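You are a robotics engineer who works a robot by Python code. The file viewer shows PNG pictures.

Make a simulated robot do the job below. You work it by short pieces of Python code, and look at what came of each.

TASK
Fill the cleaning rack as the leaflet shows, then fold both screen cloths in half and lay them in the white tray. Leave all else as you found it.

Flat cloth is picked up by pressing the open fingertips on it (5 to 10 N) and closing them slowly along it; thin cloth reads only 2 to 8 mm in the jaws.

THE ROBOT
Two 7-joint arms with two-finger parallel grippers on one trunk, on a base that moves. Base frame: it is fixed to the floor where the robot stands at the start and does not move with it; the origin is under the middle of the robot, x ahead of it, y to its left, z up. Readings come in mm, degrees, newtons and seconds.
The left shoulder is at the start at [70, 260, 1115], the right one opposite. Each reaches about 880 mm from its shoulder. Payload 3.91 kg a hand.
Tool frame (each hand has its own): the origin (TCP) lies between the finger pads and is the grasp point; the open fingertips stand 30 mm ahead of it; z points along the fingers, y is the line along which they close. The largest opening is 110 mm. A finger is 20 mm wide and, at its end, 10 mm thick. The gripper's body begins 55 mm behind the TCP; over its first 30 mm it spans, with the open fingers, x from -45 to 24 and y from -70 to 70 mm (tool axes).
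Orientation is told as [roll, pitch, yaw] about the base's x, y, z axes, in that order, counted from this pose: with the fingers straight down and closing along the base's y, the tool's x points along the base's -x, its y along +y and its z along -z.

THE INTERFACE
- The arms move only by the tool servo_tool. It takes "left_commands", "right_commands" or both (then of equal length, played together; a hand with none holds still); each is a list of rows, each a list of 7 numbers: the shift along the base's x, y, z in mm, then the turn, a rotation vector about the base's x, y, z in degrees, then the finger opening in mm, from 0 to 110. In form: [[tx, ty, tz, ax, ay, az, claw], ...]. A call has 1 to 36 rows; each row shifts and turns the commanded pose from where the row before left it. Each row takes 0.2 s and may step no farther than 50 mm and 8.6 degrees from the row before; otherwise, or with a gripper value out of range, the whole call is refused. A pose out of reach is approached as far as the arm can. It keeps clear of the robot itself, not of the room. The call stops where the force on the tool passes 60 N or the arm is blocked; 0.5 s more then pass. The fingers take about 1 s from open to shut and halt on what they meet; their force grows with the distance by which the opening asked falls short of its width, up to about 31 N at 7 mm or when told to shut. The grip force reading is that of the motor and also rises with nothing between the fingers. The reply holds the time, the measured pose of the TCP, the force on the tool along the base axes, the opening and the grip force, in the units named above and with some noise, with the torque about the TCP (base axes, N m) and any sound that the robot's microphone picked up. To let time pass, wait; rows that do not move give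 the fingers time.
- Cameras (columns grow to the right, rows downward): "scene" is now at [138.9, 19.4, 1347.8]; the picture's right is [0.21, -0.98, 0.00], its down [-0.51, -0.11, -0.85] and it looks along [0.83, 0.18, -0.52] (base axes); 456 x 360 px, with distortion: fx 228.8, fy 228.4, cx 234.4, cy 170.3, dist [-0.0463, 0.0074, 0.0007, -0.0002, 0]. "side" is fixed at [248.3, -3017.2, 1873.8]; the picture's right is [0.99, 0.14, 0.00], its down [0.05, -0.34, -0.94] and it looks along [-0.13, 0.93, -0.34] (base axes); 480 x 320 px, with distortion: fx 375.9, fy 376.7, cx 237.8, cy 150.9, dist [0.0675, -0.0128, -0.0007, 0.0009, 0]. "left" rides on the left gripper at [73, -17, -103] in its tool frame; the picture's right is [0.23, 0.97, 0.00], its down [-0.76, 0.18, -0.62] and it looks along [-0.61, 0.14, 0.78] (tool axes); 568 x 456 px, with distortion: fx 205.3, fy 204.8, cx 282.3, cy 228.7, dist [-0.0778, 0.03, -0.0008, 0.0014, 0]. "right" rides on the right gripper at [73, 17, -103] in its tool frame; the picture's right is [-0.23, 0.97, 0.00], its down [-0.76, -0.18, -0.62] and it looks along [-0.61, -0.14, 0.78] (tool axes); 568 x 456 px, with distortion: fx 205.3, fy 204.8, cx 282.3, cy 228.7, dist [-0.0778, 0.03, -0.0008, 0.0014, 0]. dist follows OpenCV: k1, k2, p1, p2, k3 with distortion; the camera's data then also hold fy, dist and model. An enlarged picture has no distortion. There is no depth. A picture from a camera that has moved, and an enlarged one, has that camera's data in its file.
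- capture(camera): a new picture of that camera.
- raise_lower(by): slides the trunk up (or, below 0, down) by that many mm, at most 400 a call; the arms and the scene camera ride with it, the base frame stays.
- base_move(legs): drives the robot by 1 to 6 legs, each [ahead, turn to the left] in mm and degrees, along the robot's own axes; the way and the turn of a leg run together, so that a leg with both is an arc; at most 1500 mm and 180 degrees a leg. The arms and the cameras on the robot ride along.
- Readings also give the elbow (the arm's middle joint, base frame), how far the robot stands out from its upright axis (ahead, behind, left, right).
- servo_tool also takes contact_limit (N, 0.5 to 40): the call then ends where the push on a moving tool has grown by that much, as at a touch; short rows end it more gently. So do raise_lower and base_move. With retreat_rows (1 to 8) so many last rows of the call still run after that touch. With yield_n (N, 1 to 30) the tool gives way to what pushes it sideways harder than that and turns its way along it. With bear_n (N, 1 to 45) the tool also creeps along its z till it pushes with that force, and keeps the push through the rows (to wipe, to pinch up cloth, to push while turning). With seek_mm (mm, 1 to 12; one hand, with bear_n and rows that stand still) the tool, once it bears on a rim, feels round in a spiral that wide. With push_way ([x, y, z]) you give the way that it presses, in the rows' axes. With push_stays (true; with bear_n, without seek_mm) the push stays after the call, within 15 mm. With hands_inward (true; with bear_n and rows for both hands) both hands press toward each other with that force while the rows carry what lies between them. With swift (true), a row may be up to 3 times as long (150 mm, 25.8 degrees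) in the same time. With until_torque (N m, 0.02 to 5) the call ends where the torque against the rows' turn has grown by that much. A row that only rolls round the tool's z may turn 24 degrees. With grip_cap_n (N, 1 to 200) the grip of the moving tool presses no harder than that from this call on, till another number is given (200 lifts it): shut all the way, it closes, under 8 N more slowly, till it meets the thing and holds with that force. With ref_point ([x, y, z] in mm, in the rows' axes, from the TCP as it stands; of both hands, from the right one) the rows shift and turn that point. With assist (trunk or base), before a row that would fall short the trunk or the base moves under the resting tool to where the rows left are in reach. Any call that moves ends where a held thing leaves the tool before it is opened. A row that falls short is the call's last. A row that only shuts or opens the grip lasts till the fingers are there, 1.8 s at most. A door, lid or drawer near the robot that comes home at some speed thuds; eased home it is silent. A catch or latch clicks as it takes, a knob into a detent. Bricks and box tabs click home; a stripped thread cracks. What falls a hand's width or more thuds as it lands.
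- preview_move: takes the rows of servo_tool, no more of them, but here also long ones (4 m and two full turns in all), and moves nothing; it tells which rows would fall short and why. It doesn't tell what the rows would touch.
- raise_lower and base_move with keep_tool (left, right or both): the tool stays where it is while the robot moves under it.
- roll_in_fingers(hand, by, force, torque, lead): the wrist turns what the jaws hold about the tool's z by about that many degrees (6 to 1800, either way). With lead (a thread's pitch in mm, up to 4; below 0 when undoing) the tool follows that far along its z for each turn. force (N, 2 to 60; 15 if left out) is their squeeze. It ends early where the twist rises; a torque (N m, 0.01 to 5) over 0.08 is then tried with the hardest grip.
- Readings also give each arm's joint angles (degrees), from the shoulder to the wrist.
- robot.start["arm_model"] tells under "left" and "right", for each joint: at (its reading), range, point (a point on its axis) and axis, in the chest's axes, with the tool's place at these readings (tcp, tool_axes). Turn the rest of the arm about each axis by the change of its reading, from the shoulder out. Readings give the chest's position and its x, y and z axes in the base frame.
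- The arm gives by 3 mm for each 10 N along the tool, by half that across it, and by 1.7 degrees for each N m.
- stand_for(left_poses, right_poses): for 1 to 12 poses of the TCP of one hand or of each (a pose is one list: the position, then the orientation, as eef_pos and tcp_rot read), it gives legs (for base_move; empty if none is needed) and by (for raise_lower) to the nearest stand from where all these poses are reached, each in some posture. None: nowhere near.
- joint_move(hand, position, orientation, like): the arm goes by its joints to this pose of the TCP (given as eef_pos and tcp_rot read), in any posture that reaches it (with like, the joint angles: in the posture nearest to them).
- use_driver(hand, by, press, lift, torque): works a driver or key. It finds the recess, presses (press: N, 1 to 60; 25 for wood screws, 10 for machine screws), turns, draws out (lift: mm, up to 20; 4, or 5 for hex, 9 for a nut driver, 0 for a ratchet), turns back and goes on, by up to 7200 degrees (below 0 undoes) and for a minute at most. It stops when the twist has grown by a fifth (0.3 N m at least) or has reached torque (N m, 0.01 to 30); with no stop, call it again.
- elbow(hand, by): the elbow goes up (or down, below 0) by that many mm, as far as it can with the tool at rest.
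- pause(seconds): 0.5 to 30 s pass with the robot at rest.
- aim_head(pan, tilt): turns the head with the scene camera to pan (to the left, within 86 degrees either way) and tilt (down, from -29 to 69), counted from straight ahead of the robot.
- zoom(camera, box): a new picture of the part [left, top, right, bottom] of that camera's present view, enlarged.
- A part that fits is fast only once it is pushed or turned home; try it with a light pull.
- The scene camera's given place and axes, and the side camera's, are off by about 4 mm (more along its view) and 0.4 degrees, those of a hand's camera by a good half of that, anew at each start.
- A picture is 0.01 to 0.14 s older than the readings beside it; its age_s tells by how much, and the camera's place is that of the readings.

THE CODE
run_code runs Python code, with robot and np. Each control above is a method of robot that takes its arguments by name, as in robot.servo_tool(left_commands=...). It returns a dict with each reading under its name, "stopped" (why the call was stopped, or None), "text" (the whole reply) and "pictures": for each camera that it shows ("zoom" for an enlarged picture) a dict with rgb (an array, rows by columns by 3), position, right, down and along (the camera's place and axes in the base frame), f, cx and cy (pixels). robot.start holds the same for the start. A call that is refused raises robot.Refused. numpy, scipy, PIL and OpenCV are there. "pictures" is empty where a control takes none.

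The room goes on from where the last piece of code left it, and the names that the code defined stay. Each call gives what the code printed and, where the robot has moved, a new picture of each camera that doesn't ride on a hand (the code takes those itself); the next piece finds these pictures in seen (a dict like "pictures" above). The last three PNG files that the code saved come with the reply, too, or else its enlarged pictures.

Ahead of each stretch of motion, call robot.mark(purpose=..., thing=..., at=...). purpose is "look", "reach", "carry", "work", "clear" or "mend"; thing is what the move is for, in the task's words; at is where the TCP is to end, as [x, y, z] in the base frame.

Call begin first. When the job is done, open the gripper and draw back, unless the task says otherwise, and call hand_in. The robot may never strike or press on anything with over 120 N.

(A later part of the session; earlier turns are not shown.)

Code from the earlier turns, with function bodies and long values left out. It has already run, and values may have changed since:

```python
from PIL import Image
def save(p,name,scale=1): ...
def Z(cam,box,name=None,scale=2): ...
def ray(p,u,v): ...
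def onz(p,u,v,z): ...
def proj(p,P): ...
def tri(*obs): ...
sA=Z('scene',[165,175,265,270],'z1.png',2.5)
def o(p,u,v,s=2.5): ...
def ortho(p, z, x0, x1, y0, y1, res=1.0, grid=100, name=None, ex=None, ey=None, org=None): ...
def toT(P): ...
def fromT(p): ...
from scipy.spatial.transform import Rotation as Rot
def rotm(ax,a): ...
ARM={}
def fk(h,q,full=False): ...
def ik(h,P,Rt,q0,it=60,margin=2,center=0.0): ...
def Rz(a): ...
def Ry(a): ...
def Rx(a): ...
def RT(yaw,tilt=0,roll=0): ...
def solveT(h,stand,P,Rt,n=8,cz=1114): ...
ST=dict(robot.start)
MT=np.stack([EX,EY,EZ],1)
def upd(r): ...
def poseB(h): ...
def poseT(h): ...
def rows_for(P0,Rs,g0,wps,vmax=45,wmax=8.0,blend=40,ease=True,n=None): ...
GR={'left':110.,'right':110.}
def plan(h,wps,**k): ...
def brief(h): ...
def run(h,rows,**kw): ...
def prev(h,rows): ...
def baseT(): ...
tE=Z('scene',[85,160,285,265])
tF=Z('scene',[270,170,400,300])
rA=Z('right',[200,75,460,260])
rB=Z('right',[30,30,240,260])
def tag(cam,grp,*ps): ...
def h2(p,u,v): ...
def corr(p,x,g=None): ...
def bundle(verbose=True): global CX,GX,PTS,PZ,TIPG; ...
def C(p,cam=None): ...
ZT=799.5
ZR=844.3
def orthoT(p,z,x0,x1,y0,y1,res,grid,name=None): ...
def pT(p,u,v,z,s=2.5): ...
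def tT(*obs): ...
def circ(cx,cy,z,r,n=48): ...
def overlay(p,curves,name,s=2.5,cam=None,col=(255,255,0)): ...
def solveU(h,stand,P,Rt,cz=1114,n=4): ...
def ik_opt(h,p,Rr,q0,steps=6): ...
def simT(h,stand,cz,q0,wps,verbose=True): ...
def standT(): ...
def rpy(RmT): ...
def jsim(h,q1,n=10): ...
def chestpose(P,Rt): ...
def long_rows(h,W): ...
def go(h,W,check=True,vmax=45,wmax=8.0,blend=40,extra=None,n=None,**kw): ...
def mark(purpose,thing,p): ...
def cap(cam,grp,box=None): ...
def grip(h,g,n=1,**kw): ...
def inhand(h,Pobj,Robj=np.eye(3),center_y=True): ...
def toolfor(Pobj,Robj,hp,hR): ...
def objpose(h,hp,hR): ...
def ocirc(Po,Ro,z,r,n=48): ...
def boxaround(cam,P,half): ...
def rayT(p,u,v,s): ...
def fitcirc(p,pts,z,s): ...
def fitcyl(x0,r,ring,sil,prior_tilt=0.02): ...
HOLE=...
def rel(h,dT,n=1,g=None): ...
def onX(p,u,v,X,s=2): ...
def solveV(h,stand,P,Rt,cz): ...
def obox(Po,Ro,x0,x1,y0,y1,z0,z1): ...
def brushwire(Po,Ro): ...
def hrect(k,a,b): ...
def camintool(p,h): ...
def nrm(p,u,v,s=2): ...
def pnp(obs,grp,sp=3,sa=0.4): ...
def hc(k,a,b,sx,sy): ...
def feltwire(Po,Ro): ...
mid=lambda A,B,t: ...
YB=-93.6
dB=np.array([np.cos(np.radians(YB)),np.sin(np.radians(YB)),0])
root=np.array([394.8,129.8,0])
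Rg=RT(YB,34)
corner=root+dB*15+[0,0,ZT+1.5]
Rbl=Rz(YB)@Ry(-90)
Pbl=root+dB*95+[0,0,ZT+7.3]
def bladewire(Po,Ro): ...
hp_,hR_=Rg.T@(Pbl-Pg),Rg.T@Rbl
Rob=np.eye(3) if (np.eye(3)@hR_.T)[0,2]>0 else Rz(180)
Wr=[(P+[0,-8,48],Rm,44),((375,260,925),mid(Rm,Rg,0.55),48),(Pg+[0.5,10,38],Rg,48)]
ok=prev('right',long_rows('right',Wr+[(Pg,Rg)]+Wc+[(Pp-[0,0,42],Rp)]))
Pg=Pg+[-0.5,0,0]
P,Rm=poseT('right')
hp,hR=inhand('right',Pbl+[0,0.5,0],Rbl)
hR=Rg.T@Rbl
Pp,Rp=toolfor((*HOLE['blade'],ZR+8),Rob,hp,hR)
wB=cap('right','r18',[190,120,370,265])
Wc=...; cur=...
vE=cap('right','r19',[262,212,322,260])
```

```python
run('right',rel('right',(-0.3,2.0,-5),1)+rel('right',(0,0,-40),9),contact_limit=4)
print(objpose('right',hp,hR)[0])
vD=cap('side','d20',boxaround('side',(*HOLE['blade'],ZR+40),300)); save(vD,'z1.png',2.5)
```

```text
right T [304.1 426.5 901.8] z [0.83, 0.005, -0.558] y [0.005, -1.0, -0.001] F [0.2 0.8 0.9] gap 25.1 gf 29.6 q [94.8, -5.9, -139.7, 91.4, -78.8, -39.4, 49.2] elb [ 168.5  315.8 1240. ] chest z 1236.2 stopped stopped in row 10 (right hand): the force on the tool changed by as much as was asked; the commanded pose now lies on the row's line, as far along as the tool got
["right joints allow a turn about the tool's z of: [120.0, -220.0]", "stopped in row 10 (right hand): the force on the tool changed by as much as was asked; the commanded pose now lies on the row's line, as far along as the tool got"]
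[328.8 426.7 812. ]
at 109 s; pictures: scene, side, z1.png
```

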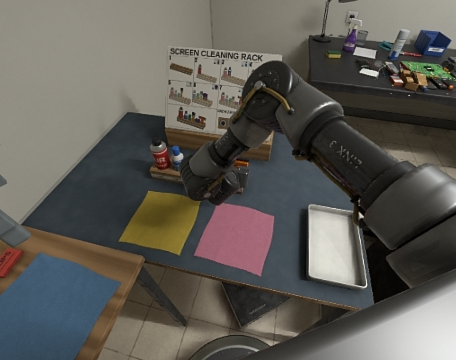

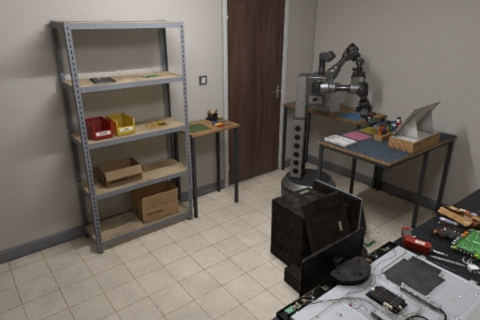

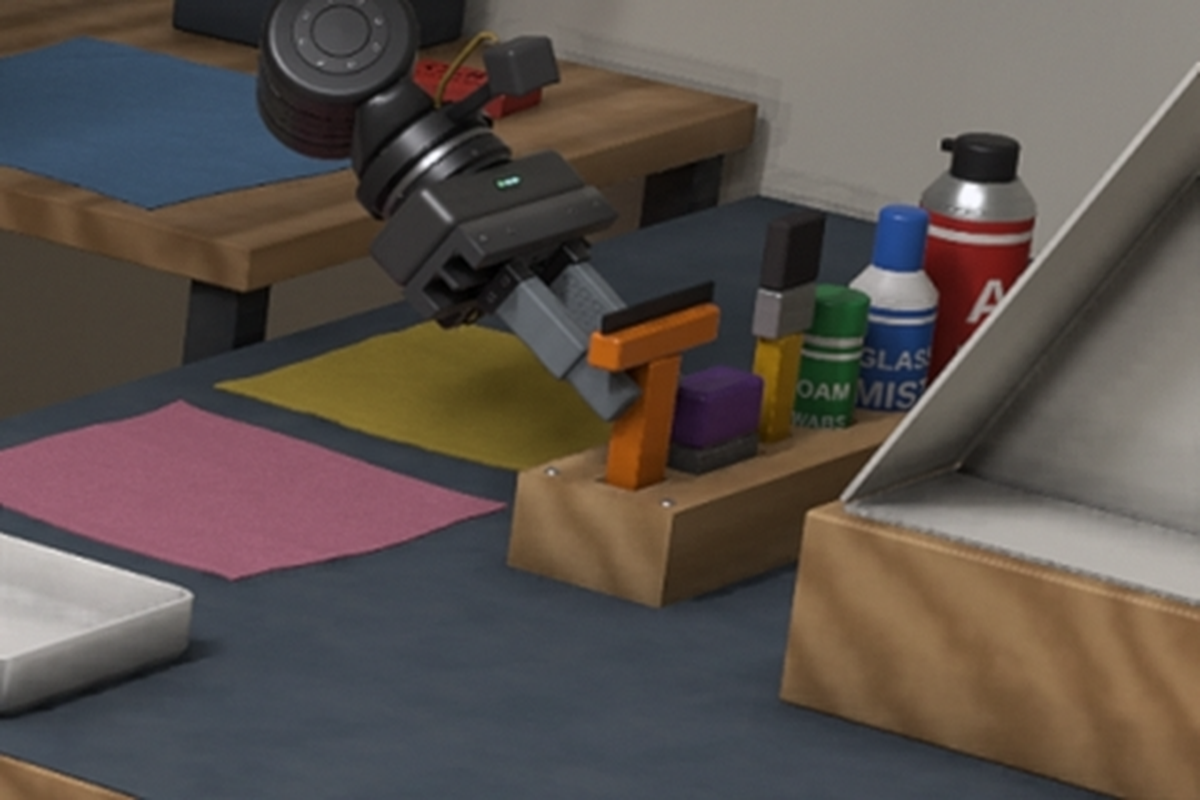

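```python
print('tray rim pts',tT(o(tF,398,57),o(sA,712,152)),tT(o(tF,438,577),o(sA,180,362)),tT(o(tF,890,648),o(sA,348,625)),tT(o(tF,748,101),o(sA,931,347)))
im=np.hstack([orthoT(p,830,20,310,0,210,0.5,20) for p in (tF,rB)]); Image.fromarray(im).save('z1.png')
def solveW(h,stand,P,Rt,cz):
    Xr,Yr,psi=stand; Rb=Rz(psi); p=Rb.T@(np.array(P,float)-[Xr,Yr,cz]); Rr=Rb.T@Rt
    best=None; save_r=ARM[h]['rng'].copy(); ARM[h]['rng'][6]=[-720,720]
    for q0 in ([100,20,-120,70,-50,20,0],):
        q,e,ea=ik(h,p,Rr,q0,it=80,margin=2)
        if e<3: q,e,ea=ik_opt(h,p,Rr,q,steps=15)
        if e<1.5 and ea<1 and q[2]<-40:
            mg=min(np.min(np.minimum(q-save_r[:,0],save_r[:,1]-q)[:6]),q[3]-10); q[6]=(q[6]+180)%360-180
            if best is None or mg>best[0]: best=(mg,q)
    ARM[h]['rng'][:]=save_r
    return best
cp=dict(pL=('left',(51,386,830),RT(175)),pR=('right',(215,372,830),RT(175)),pLu=('left',(51,386,945),RT(175)),pRu=('right',(215,372,945),RT(175)),
 yL=('left',(133,707,830),RT(90)),yR=('right',(133,543,830),RT(90)),yLu=('left',(133,707,945),RT(90)),yRu=('right',(133,543,945),RT(90)),
 tL=('left',(82,70,838),RT(180)),tR=('right',(246,70,838),RT(180)),tLu=('left',(82,200,925),RT(180)),tRu=('right',(246,200,925),RT(180)))
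cands=[(8,1120),(12,1120),(16,1120),(8,1170),(12,1170),(16,1170),(12,1200),(12,1236)]
print(cands)
for k,(h,P,Rt) in cp.items():
    out=[]
    for psi,cz2 in cands:
        b=solveW(h,(-321,278,psi),P,Rt,cz2); out.append('    --    ' if b is None else '%3d/%5d '%(b[0],b[1][6]))
    print('%5s'%k,*out)
brief('left')
```

```text
tray rim pts (array([273.7, 166.5, 828.4]), [0.5, 0.5]) (array([ 45.2, 165.1, 829.1]), [1.9, 1.9]) (array([ 46.3,  24.1, 828.3]), [0.4, 0.4]) (array([274.4,  23.2, 829.3]), [0.4, 0.4])
[(8, 1120), (12, 1120), (16, 1120), (8, 1170), (12, 1170), (16, 1170), (12, 1200), (12, 1236)]
   pL  22/   12   22/    8   18/    5   24/    9   20/    6   17/    2   20/    3   21/    0 
   pR  14/    7   20/   11   22/   15   13/    5   19/    9   23/   12   19/    7   18/    4 
  pLu  19/   14   23/   11   21/    7   19/   14   23/   10   19/    7   22/   10   22/    8 
  pRu  14/   10   20/   14   23/   17   14/   10   20/   13   23/   17   20/   13   20/   11 
   yL  19/ -131   19/ -132   19/ -133   20/ -133   20/ -134   20/ -135   20/ -135   21/ -137 
   yR     --         --         --         --         --         --         --         --    
  yLu  14/ -130   17/ -131   17/ -133   16/ -130   18/ -131   18/ -132   19/ -131   19/ -132 
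  yRu     --         --         --         --         --         --         --         --    
   tL     --         --         --         --         --         --         --         --    
   tR  21/  -16   20/  -15   18/  -13   22/  -18   21/  -17   20/  -16   23/  -18   25/  -21 
  tLu   2/   16      --         --       1/   15      --         --         --         --    
  tRu  21/   -3   21/   -1   20/    1   22/   -4   21/   -1   21/    0   22/   -2   23/   -3 
left T [-103.5  636.4 1230. ] z [0.0, 0.0, -1.0] y [0.508, 0.862, 0.0] F [0.5 1.  0.2] gap 109.9 gf 0.0 q [147.7, 33.0, -109.1, 129.9, -68.8, 45.4, 127.5] elb [-311.1  786.3 1514.5] chest z 1236.2 stopped stopped in row 10 (right hand): the force on the tool changed by as much as was asked; the commanded pose now lies on the row's line, as far along as the tool got
at 109 s; pictures: z1.png
```

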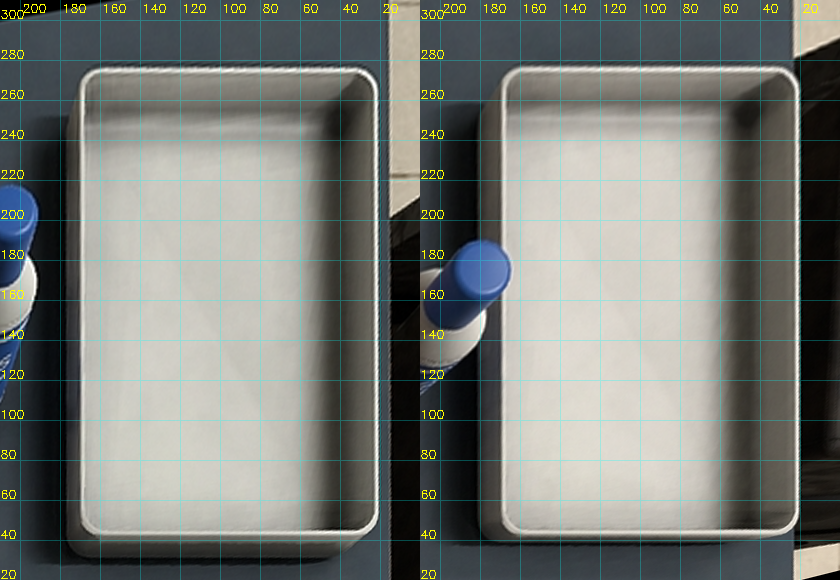

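```python
cp=dict(yL=('left',(133,707,830),RT(90)),yR=('right',(133,543,830),RT(90)),yLu=('left',(133,707,945),RT(90)),yRu=('right',(133,543,945),RT(90)))
cands=[(25,1170),(29.6,1170),(29.6,1236),(29.6,1280)]
def table(cp,cands):
    print(cands)
    for k,(h,P,Rt) in cp.items():
        out=[]
        for psi,cz2 in cands:
            b=solveW(h,(-321,278,psi),P,Rt,cz2); out.append('    --    ' if b is None else '%3d/%5d '%(b[0],b[1][6]))
        print('%5s'%k,*out)
table(cp,cands)
cp=dict(pL=('left',(140,461,830),RT(85)),pR=('right',(126,297,830),RT(85)),pLu=('left',(140,461,945),RT(85)),pRu=('right',(126,297,945),RT(85)),
 tL=('left',(77,62,838),RT(180)),tR=('right',(242,62,838),RT(180)),tLu=('left',(77,170,925),RT(180)),tRu=('right',(242,170,925),RT(180)),tL2=('left',(77,80,845),RT(180)),
 tLf=('left',(242,62,838),RT(0)),tRn=('right',(77,62,838),RT(0)))
table(cp,[(-8,1170),(-12,1170),(-16,1170),(-8,1236),(-12,1236),(-16,1236),(-12,1280),(-22,1236)])
```

```text
[(25, 1170), (29.6, 1170), (29.6, 1236), (29.6, 1280)]
   yL  19/ -139   19/ -142   19/ -146   19/ -149 
   yR  11/  109   17/  114   16/  108   15/  102 
  yLu  18/ -136   17/ -139   18/ -140   18/ -141 
  yRu  12/  114   18/  118   18/  116   17/  114 
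[(-8, 1170), (-12, 1170), (-16, 1170), (-8, 1236), (-12, 1236), (-16, 1236), (-12, 1280), (-22, 1236)]
   pL  20/  -93   19/  -91   15/  -89   20/  -98   20/  -97   21/  -96   21/ -101   18/  -94 
   pR   8/   97    3/   93    1/   80    7/   91    3/   85    1/   71    2/   79      --    
  pLu  16/  -88   12/  -86    8/  -84   19/  -90   15/  -88   11/  -86   18/  -91    6/  -84 
  pRu   9/  103    4/   99    1/   92    8/  101    4/   96    1/   86    3/   93      --    
   tL     --       1/   20    5/   26      --       1/   12    5/   20    1/    3   11/   27 
   tR  23/  -28   23/  -31   19/  -34   24/  -32   23/  -35   18/  -39   23/  -39    6/  -46 
  tLu  12/   31   16/   35   20/   38   11/   28   15/   32   19/   35   15/   28   24/   41 
  tRu  19/  -16   13/  -20    7/  -25   19/  -19   13/  -23    6/  -28   12/  -26      --    
  tL2   1/   13    3/   24    8/   28    1/    3    3/   18    7/   23    3/   11   13/   29 
  tLf     --         --       1/  175      --         --         --         --      11/  166 
  tRn  20/  178   20/  175   20/  171   21/  172   21/  169   21/  166   21/  164   20/  161
at 109 s; pictures: none, as the robot has not moved
```

```python
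im=np.vstack([orthoT(p,801,15,255,255,740,0.45,20) for p in (tE,rA)]); Image.fromarray(im).save('z1.png')
def rows2(WL,WR,gl=None,gr=None,n=None,**k):
    a=plan('left',WL,**k)[0]; b=plan('right',WR,**k)[0]; n=n or max(len(a),len(b))
    return plan('left',WL,n=n,**k)[0],plan('right',WR,n=n,**k)[0]
def prev2(a,b):
    t=robot.preview_move(left_commands=a,right_commands=b)['text']; print('preview',len(a),'rows:',t); return t.startswith('every row')
def run2(a,b,**kw):
    r=upd(robot.servo_tool(left_commands=a,right_commands=b,**kw)); GR['left']=a[-1][6]; GR['right']=b[-1][6]; brief('left'); brief('right')
    ex=[l for l in r['text'].split('\n') if not l.startswith(('left_','right_','time_s','trunk travel','robot x','stands out','chest ','head pan','left joints','right joints'))]
    if ex: print(ex)
    return r
P,Rm=poseT('right')
WL=[((-30,690,1130),RT(-110),90),((70,725,1010),RT(-195),65),((132.6,709,870),RT(-270),50)]
WR=[(P+[-45,0,25],Rm,33),((170,470,930),mid(Rm,RT(90),0.6),45),((134,540,870),RT(90),50)]
g=GR['right']; GR['right']=33
a,b=rows2(WL,WR,wmax=8.3); GR['right']=g
prev2(a,b)
```

```text
preview 30 rows: every row is in reach
at 109 s; pictures: scene, side, z1.png
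```

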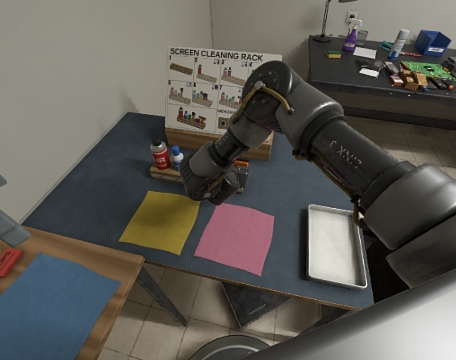

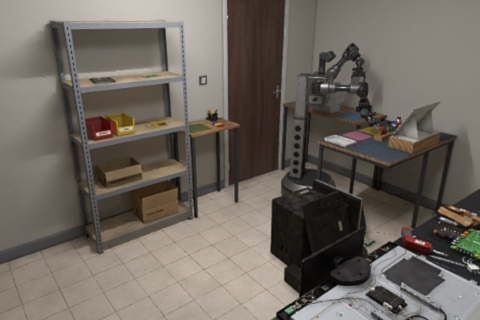

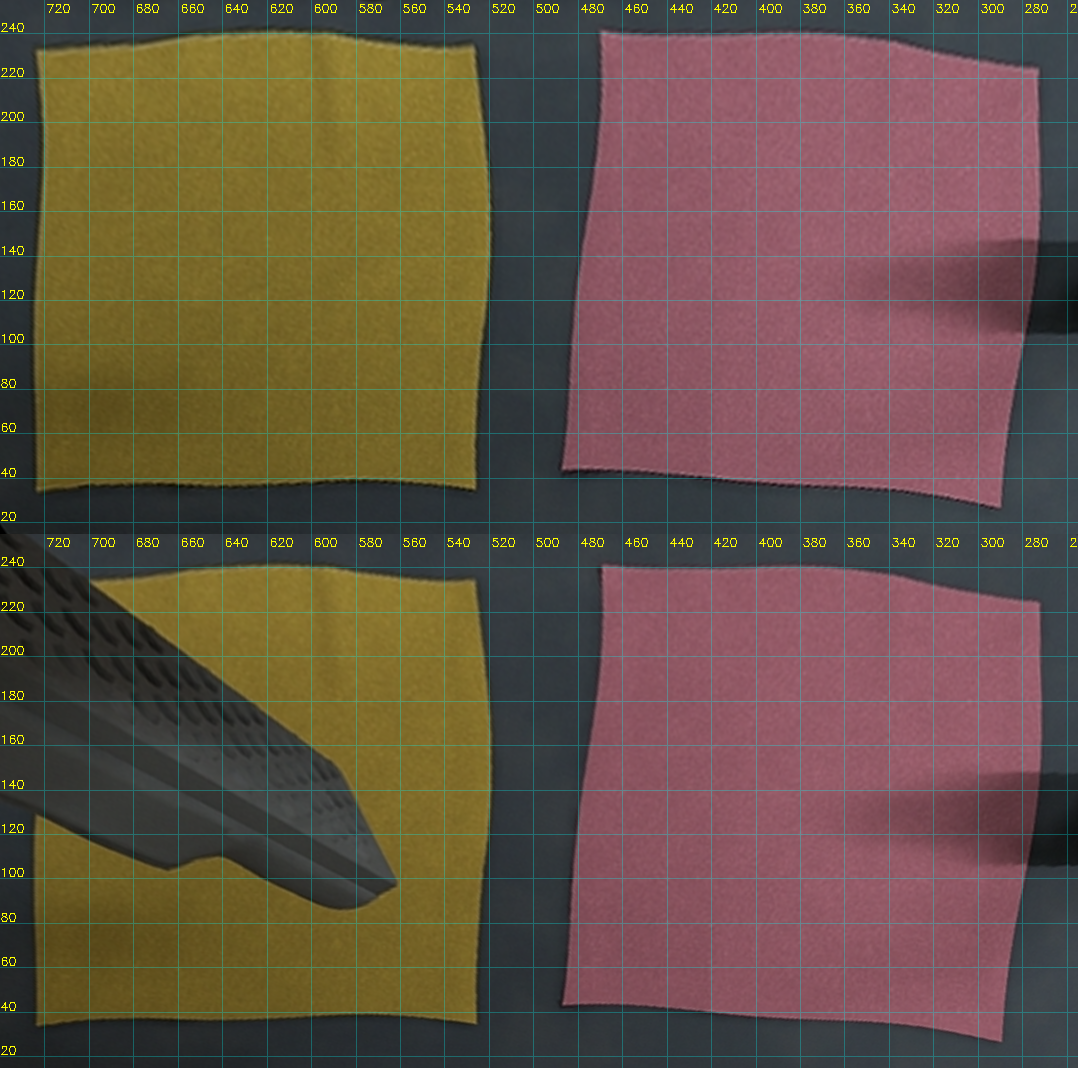

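```python
mark('clear','blade',P+[-45,0,25]); grip('right',33)
P,Rm=poseT('right')
WL=[((-30,690,1130),RT(-110),90),((70,725,1010),RT(-195),65),((134.5,707.5,842),RT(-270),52)]
WR=[(P+[-45,0,25],Rm,33),((170,470,930),mid(Rm,RT(90),0.6),45),((135.5,539,842),RT(90),52)]
a,b=rows2(WL,WR,wmax=8.3)
if prev2(a,b):
    mark('reach','yellow screen cloth',(135.5,539,831)); run2(a,b)
    L=cap('left','l21'); R=cap('right','r21'); Image.fromarray(np.hstack([L['rgb'],R['rgb']]).astype(np.uint8)).save('z1.png')
    S=cap('scene','s21',[100,110,300,268]); save(S,'z2.png',2.5)
    vD=cap('side','d21',boxaround('side',(180,560,880),420)); save(vD,'z3.png',2.5)
```

```text
right T [304.1 426.7 901.6] z [0.83, 0.005, -0.558] y [0.005, -1.0, -0.001] F [-0.6  0.7 -1.1] gap 32.8 gf 0.0 q [94.8, -5.9, -139.7, 91.4, -78.8, -39.4, 49.3] elb [ 169.2  315.8 1241. ] chest z 1236.2 stopped None
["right joints allow a turn about the tool's z of: [120.0, -220.0]"]
preview 30 rows: every row is in reach
left T [134.6 706.7 841.6] z [-0.002, 0.0, -1.0] y [-1.0, 0.007, 0.002] F [-0.8  0.3  0. ] gap 51.8 gf 0.1 q [92.3, 7.8, -129.4, 68.6, -53.7, 15.6, -144.6] elb [ -65.9  744.7 1231.6] chest z 1235.9 stopped None
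right T [134.6 539.3 840.6] z [-0.003, 0.004, -1.0] y [-1.0, 0.005, 0.003] F [0.4 0.6 0.3] gap 51.7 gf 0.0 q [88.2, -6.6, -117.6, 72.3, -63.0, 6.4, 110.4] elb [ 160.7  325.3 1207.2] chest z 1235.9 stopped None
at 117 s; pictures: scene, side, z1.png, z2.png, z3.png
```

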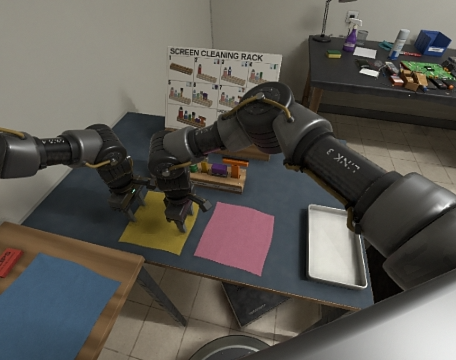

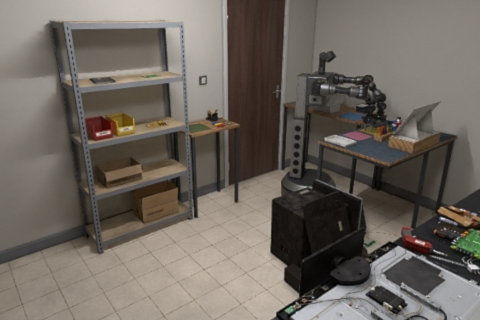

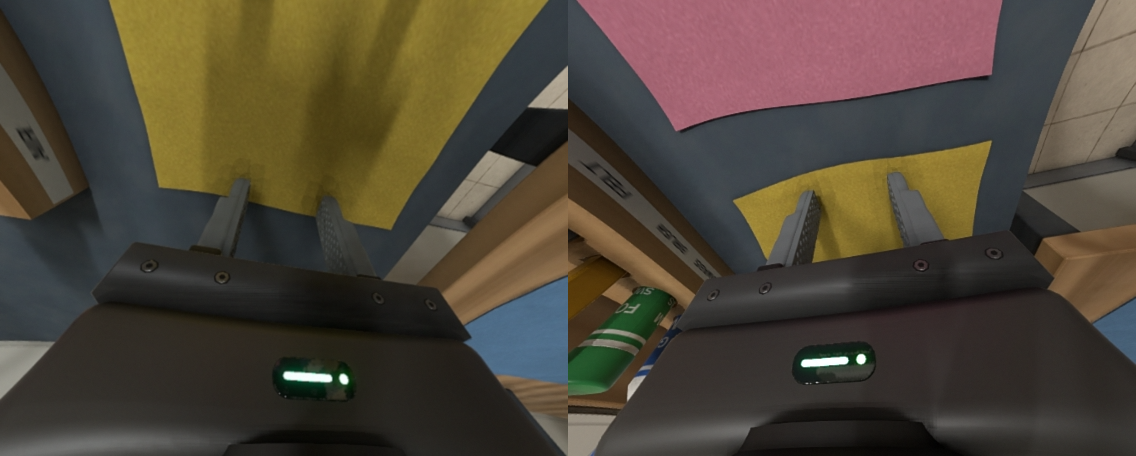

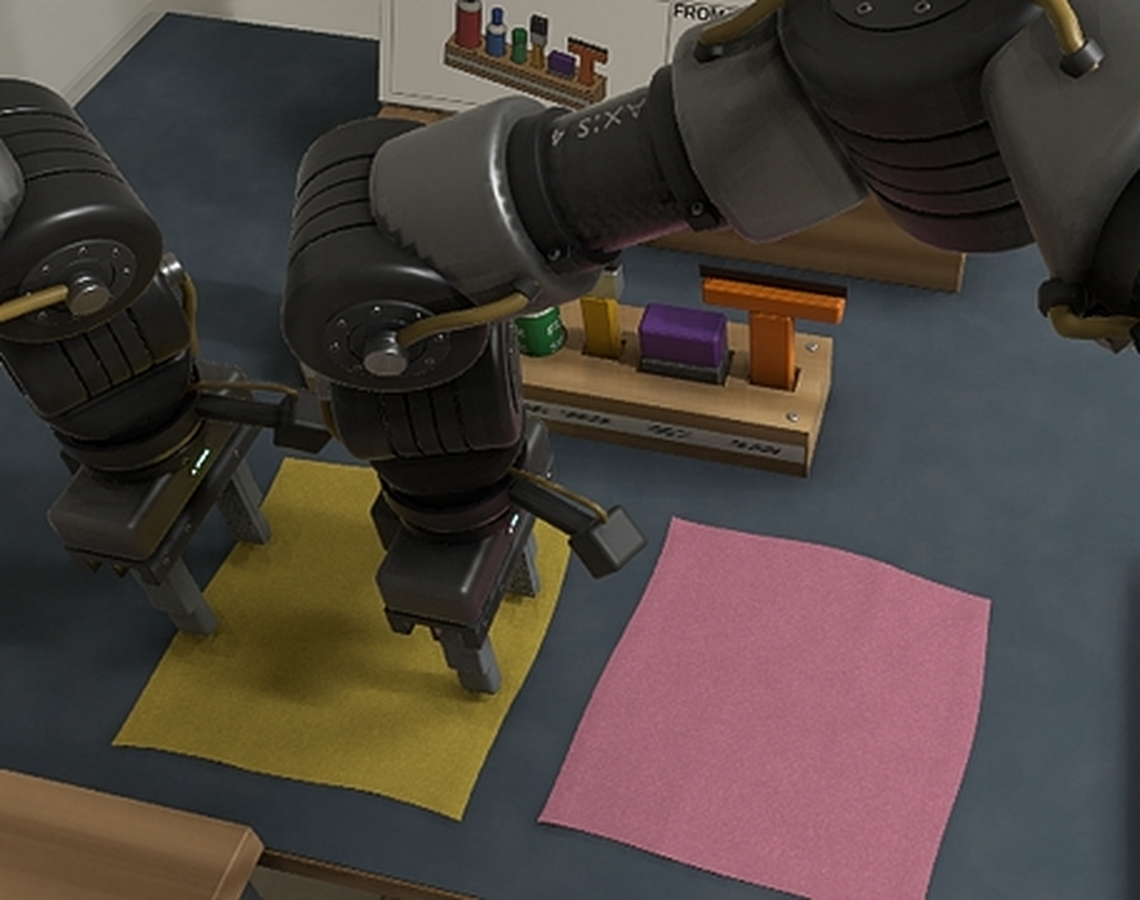

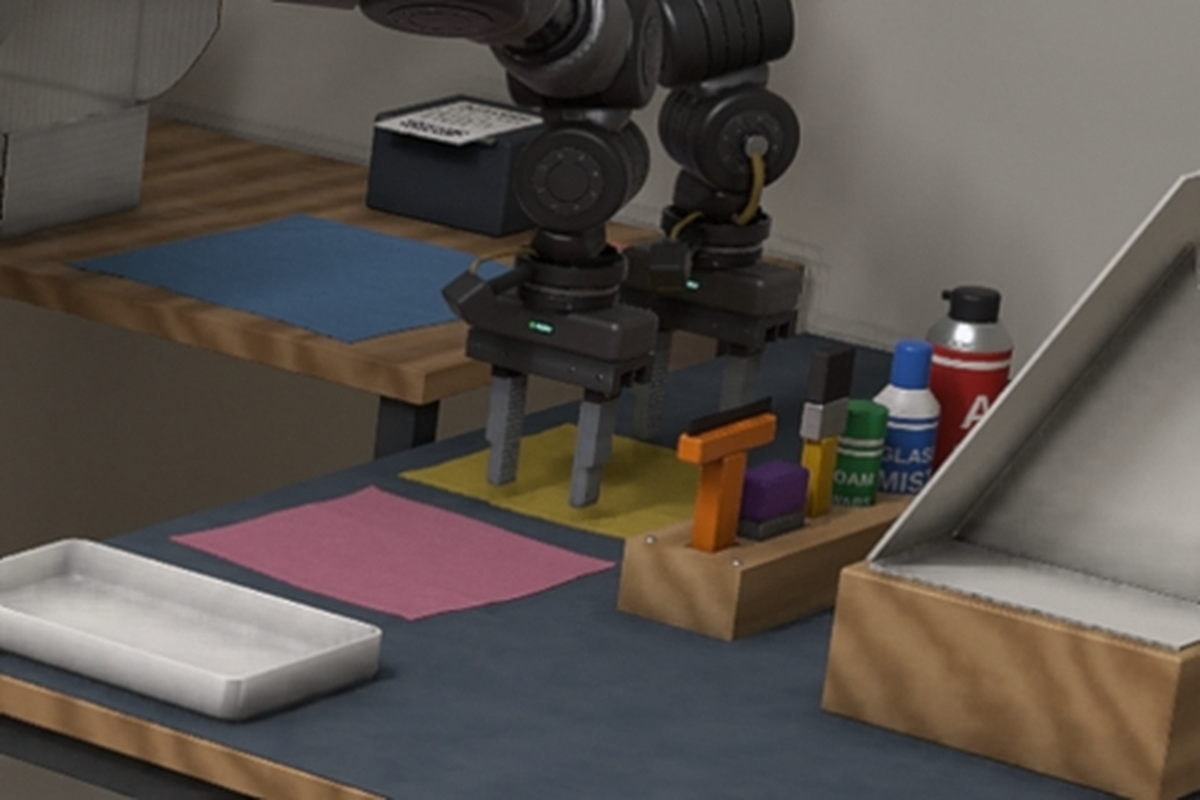

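```python
mark('work','yellow screen cloth (pinch up its middle line)',(135,539,830))
run2(rel('left',(0.3,0.3,-8.5),2),rel('right',(0.5,0,-7.5),2))
def pinch(w=52,n=13):
    gs=[w]*4+list(np.linspace(w,0,n+1)[1:])+[0]*2
    rows=[[0,0,0,0,0,0,float(g)] for g in gs]
    return run2(rows,[list(r) for r in rows],bear_n=7)
pinch()
L=cap('left','l22',[160,100,410,300]); R=cap('right','r22',[160,100,410,300]); Image.fromarray(np.hstack([L['rgb'],R['rgb']]).astype(np.uint8)).save('z1.png')
S=cap('scene','s22',[110,165,230,260]); save(S,'z2.png',2.5)
```

```text
left T [134.2 706.7 832.4] z [0.0, 0.0, -1.0] y [-1.0, 0.005, 0.0] F [ 0.3 -0.  -0.3] gap 51.8 gf 0.1 q [91.3, 7.5, -129.7, 67.5, -53.1, 15.4, -144.9] elb [ -67.5  745.5 1223.8] chest z 1235.9 stopped None
right T [136.  539.9 832.6] z [-0.002, 0.002, -1.0] y [-1.0, 0.003, 0.002] F [ 0.9 -0.5 -0.6] gap 51.7 gf 0.0 q [87.3, -6.8, -118.1, 71.1, -62.5, 6.3, 109.7] elb [ 158.2  326.4 1203.9] chest z 1235.9 stopped None
left T [136.3 707.4 831.5] z [0.005, 0.0, -1.0] y [-1.0, -0.002, -0.005] F [-1.1 -0.3  2.2] gap 3.7 gf 2.0 q [91.1, 7.5, -129.6, 67.4, -52.9, 15.0, -144.5] elb [ -67.1  744.9 1221.6] chest z 1235.2 stopped stopped in row 16 (left hand): the held thing left the tool; the commanded pose is now the measured one
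right T [135.4 540.2 831.4] z [0.0, 0.0, -1.0] y [-1.0, 0.005, 0.0] F [-0.1 -0.5  1.7] gap 3.4 gf 0.9 q [86.9, -7.2, -117.9, 70.4, -63.0, 6.2, 109.3] elb [ 157.1  328.6 1202.1] chest z 1235.2 stopped stopped in row 16 (left hand): the held thing left the tool; the commanded pose is now the measured one
['stopped in row 16 (left hand): the held thing left the tool; the commanded pose is now the measured one']
at 124 s; pictures: scene, side, z1.png, z2.png
```

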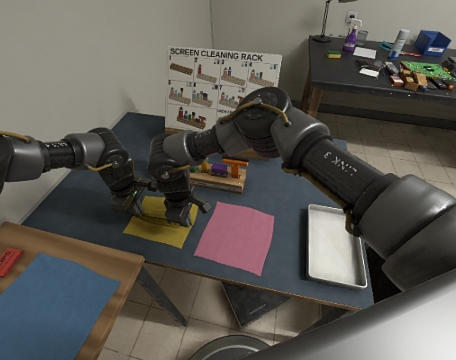

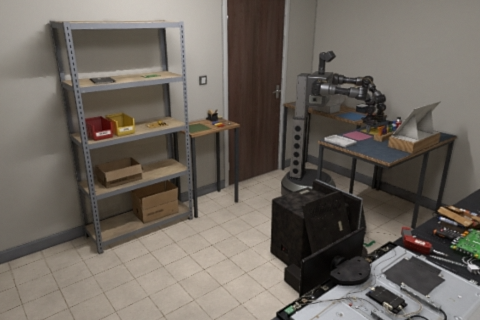

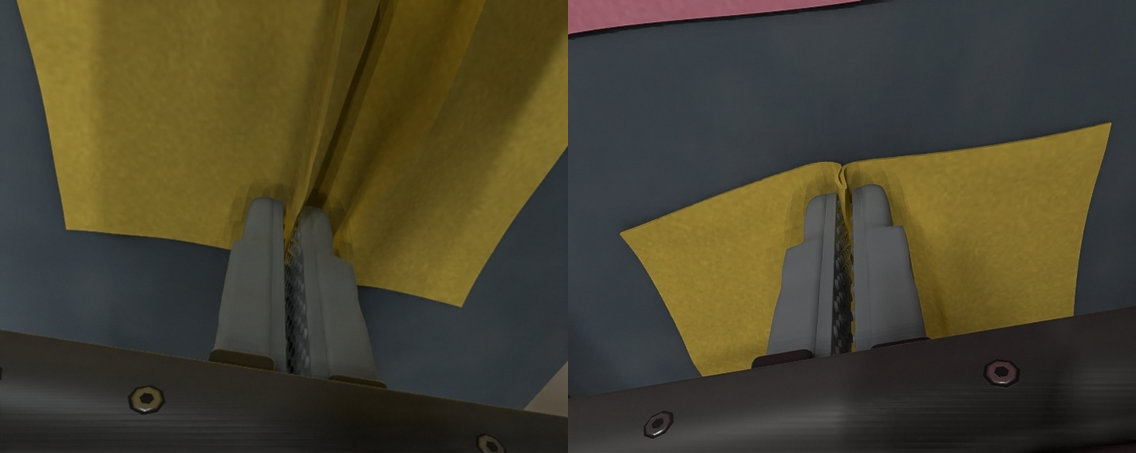

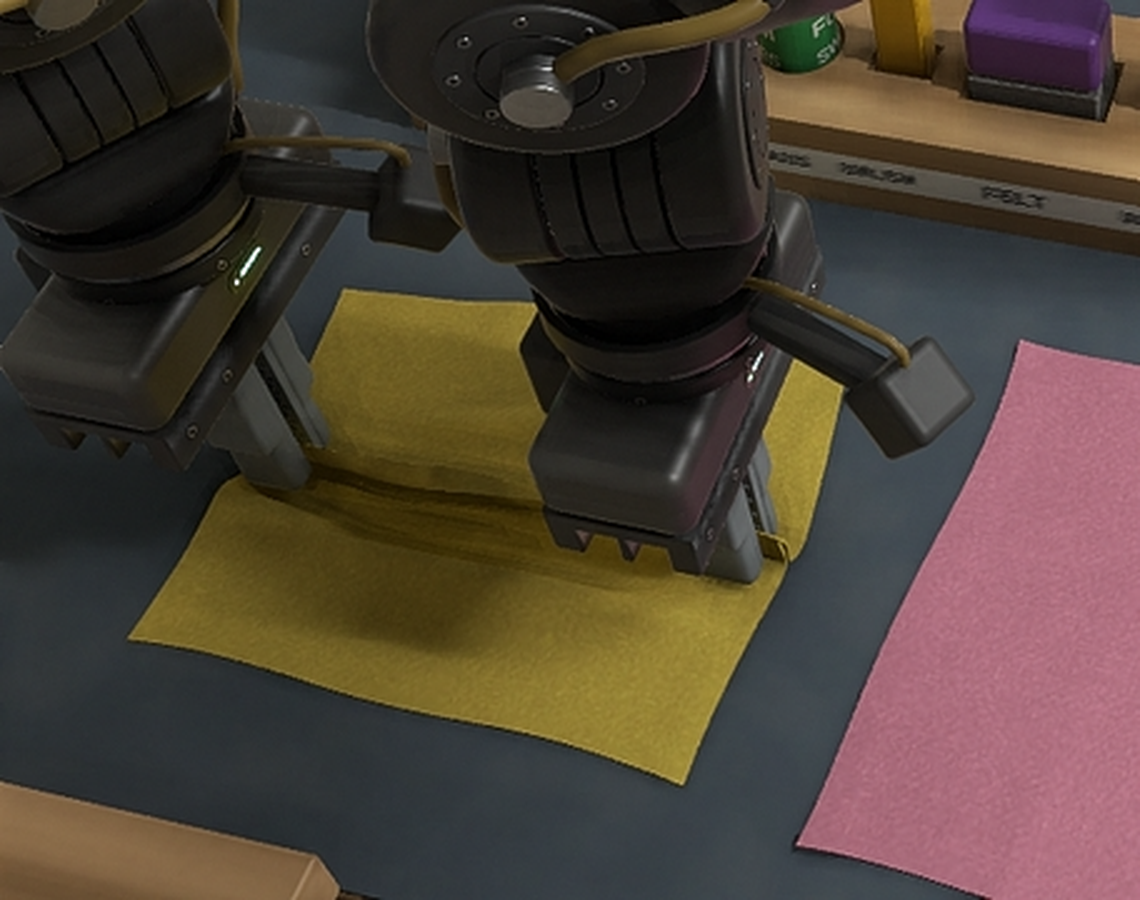

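```python
z0=[0,0,0,0,0,0,0.]
run2([z0]*3,[z0]*3)
L=cap('left','l23',[220,130,350,234]); R=cap('right','r23',[220,130,350,234]); Image.fromarray(np.hstack([L['rgb'],R['rgb']]).astype(np.uint8)).save('z1.png')
S=cap('scene','s23',[110,165,230,260])
print([pT(S,*q,801)[:2] for q in [(129,639),(684,785),(343,289)]])
```

```text
left T [136.1 707.3 831.4] z [0.005, 0.0, -1.0] y [-1.0, -0.002, -0.005] F [-0.2  0.1  2.3] gap 2.7 gf 31.1 q [91.1, 7.5, -129.5, 67.6, -52.9, 14.9, -144.5] elb [ -67.4  743.3 1225. ] chest z 1235.4 stopped None
right T [135.3 540.2 831.4] z [0.0, 0.0, -1.0] y [-1.0, 0.005, 0.0] F [-0.1 -0.5  2.3] gap 2.7 gf 31.3 q [86.9, -7.2, -117.9, 70.5, -63.0, 6.1, 109.4] elb [ 157.1  328.6 1202.1] chest z 1235.4 stopped None
[array([ 61.6, 726.3]), array([ 53.9, 528.8]), array([208.6, 725.8])]
at 125 s; pictures: scene, side, z1.png
```

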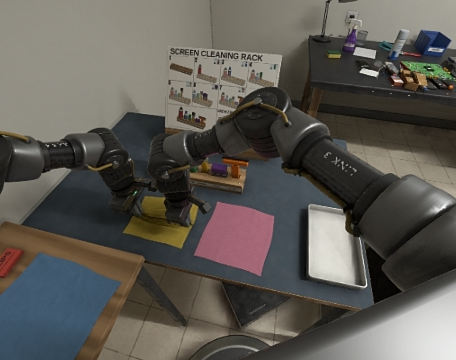

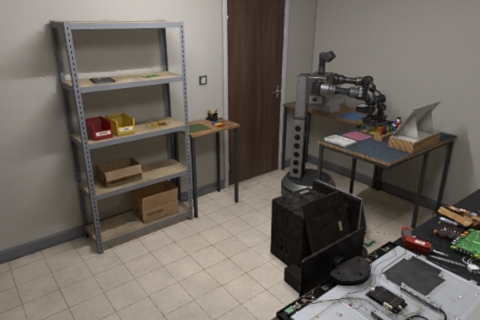

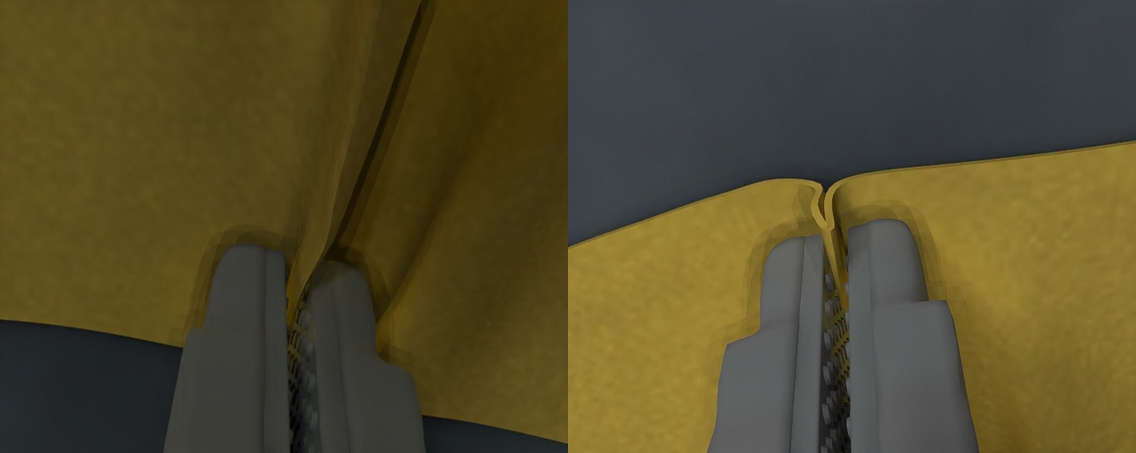

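```python
def pair_plan(WP,D=None,vmax=30,wmax=6,blend=30,n=None,g=None,tilt_ref=0):
    """WP: list of (centre, yaw, tilt about the crease). Rigid move of both hands."""
    (PL_,RL2),(PR2,RR2)=poseT('left'),poseT('right'); C0=(PL_+PR2)/2
    F0=PAIR['F']; offs={'left':(F0.T@(PL_-C0),F0.T@RL2),'right':(F0.T@(PR2-C0),F0.T@RR2)}
    Fs=[Rz(w[1])@Rx(w[2] if len(w)>2 else 0) for w in WP]
    _,Pn,Rn=rows_for(C0,F0,0,[(np.array(w[0],float),F,0) for w,F in zip(WP,Fs)],vmax=vmax,wmax=wmax,blend=blend,n=n)
    out=[]
    for h in ('left','right'):
        p,r=offs[h]; Ps=[fromT(c_+F@p) for c_,F in zip(Pn,Rn)]; Rs=[MT@F@r for F in Rn]
        out.append([[float(x) for x in list(Ps[i+1]-Ps[i])+list(np.degrees(Rot.from_matrix(Rs[i+1]@Rs[i].T).as_rotvec()))]+[GR[h] if g is None else g] for i in range(len(Ps)-1)])
    return out[0],out[1],Fs[-1]
def pair_state():
    (PL_,_),(PR2,_)=poseT('left'),poseT('right'); d=PR2-PL_; print('centre',(PL_+PR2)/2,'L->R dir',round(np.degrees(np.arctan2(d[1],d[0])),1),'dist',round(np.linalg.norm(d),1)); return (PL_+PR2)/2,np.degrees(np.arctan2(d[1],d[0]))
C0,an=pair_state(); PAIR={'F':Rz(an)}   # frame x runs from the left hand to the right one
a,b,F=pair_plan([(C0+[0,0,122],an)],vmax=16)
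if prev2(a,b):
    mark('work','yellow screen cloth (fold in half)',poseT('right')[0]+[0,0,122]); run2(a,b); PAIR['F']=F
    L=cap('left','l24'); R=cap('right','r24'); Image.fromarray(np.hstack([L['rgb'],R['rgb']]).astype(np.uint8)).save('z1.png')
    S=cap('scene','s24',[80,140,230,260]); save(S,'z2.png',2.5)
    vD=cap('side','d24',boxaround('side',(135,620,880),300)); save(vD,'z3.png',2.5)
```

```text
centre [135.7 623.8 831.4] L->R dir -90.3 dist 167.1
preview 9 rows: every row is in reach
left T [136.8 707.8 952.5] z [0.005, 0.0, -1.0] y [-1.0, -0.002, -0.005] F [-0.4  0.2  0.1] gap 2.5 gf 31.0 q [104.0, 10.6, -125.4, 76.8, -60.5, 20.4, -141.9] elb [ -87.4  756.1 1310.6] chest z 1236.3 stopped None
right T [135.9 540.  951.8] z [0.0, 0.0, -1.0] y [-1.0, 0.005, 0.0] F [-0.3  0.5 -0.3] gap 2.7 gf 29.9 q [98.9, -4.2, -110.0, 79.6, -71.2, 12.5, 113.9] elb [ 167.6  315.6 1282.7] chest z 1236.3 stopped None
at 128 s; pictures: scene, side, z1.png, z2.png, z3.png
```

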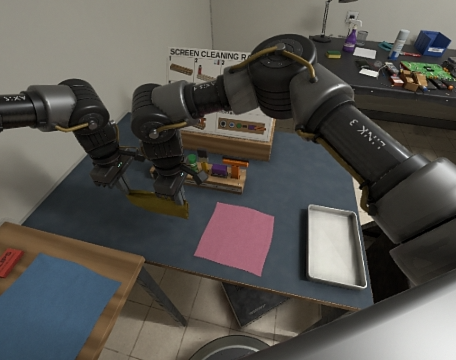

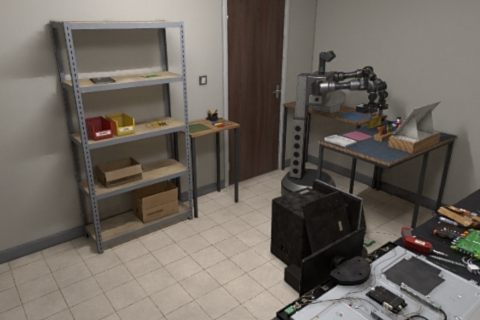

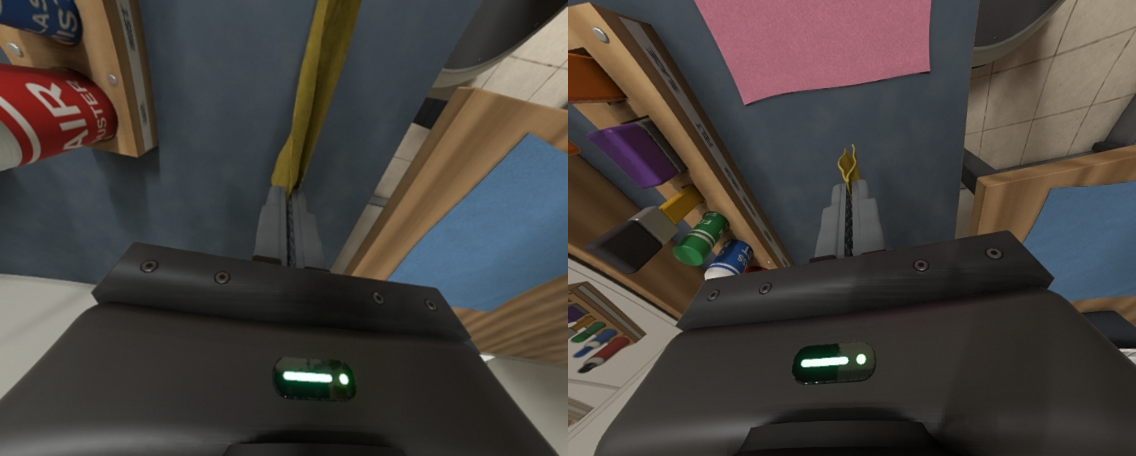

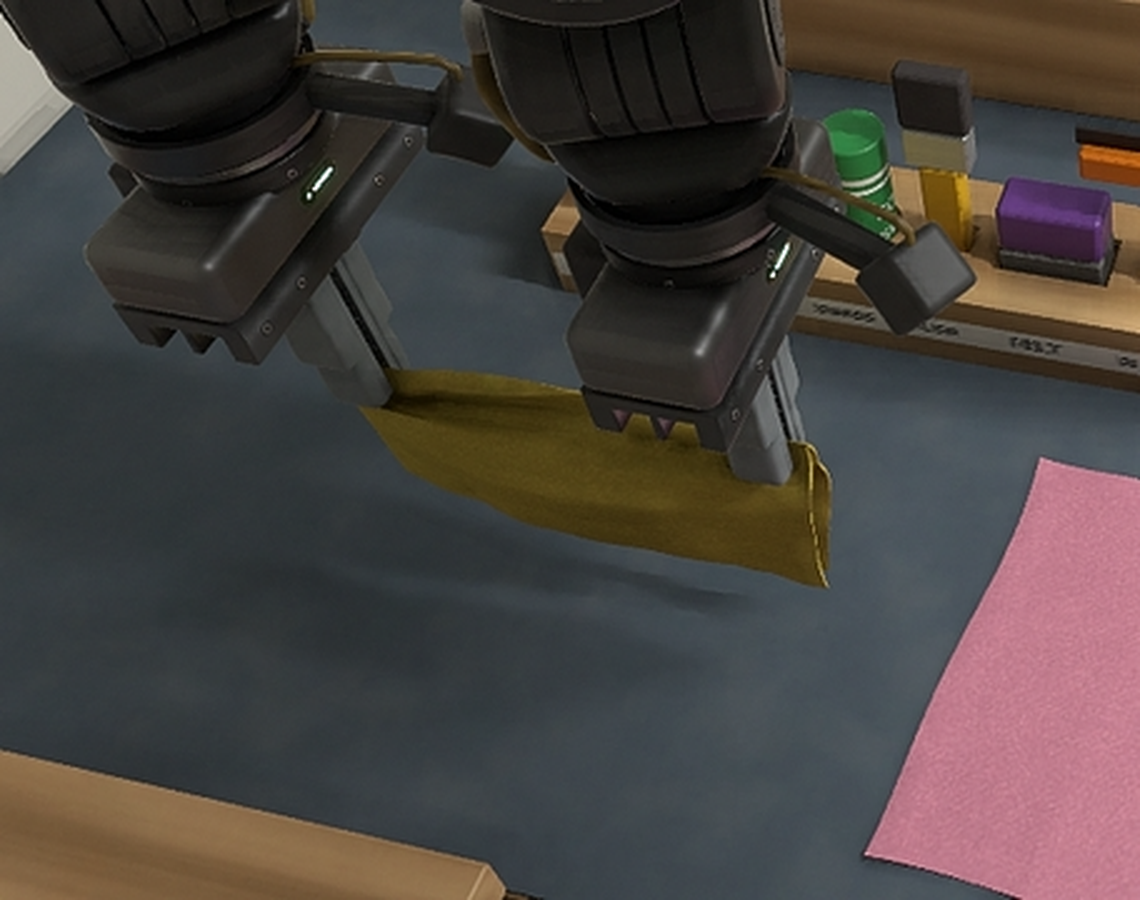

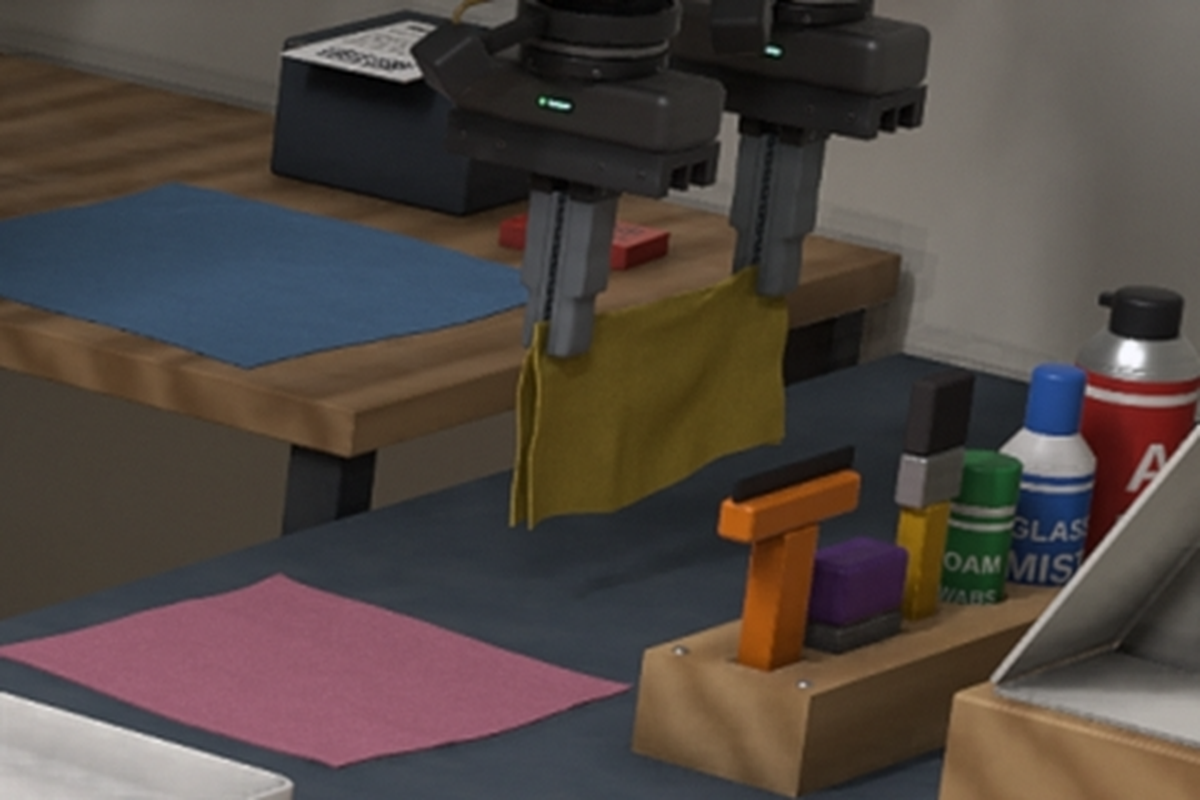

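```python
bx,by,ps=baseT(); dpsi=-15.5-ps; B=np.array([bx,by,0])
Ct=np.array([159.5,205,960]); Cb=B+Rz(-dpsi)@(Ct-B); print(Cb,dpsi)
a,b,F=pair_plan([((112,590,966),-25),(Cb,-dpsi)],vmax=20,wmax=6.5)
if prev2(a,b):
    mark('carry','yellow screen cloth',(243,62,838)); run2(a,b); PAIR['F']=F; pair_state()
    vD=cap('side','d25',boxaround('side',(100,570,900),330)); save(vD,'z3.png',2.5)
```

```text
[ 69.9 567.3 960. ] -45.1
preview 22 rows: every row is in reach
left T [  9.4 514.9 959.5] z [0.003, 0.002, -1.0] y [0.655, -0.756, 0.0] F [ 0.5  0.8 -1. ] gap 2.3 gf 30.6 q [103.8, 4.7, -110.2, 118.0, -67.1, 3.4, 33.2] elb [ -65.   718.9 1316.1] chest z 1235.8 stopped stopped in row 22 (left hand): the arm was blocked (arm near the other arm); the commanded pose is now the measured one
right T [136.2 623.8 961.2] z [-0.001, 0.001, -1.0] y [0.649, -0.76, -0.002] F [-0.1  0.   1. ] gap 2.3 gf 31.2 q [103.2, -21.3, -126.9, 55.8, -60.0, 32.9, -19.2] elb [  85.9  389.9 1299.5] chest z 1235.8 stopped stopped in row 22 (left hand): the arm was blocked (arm near the other arm); the commanded pose is now the measured one
['stops so far: 1', 'stopped in row 22 (left hand): the arm was blocked (arm near the other arm); the commanded pose is now the measured one']
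centre [ 72.8 569.3 960.4] L->R dir 40.6 dist 167.1
at 134 s; pictures: scene, side, z3.png
```

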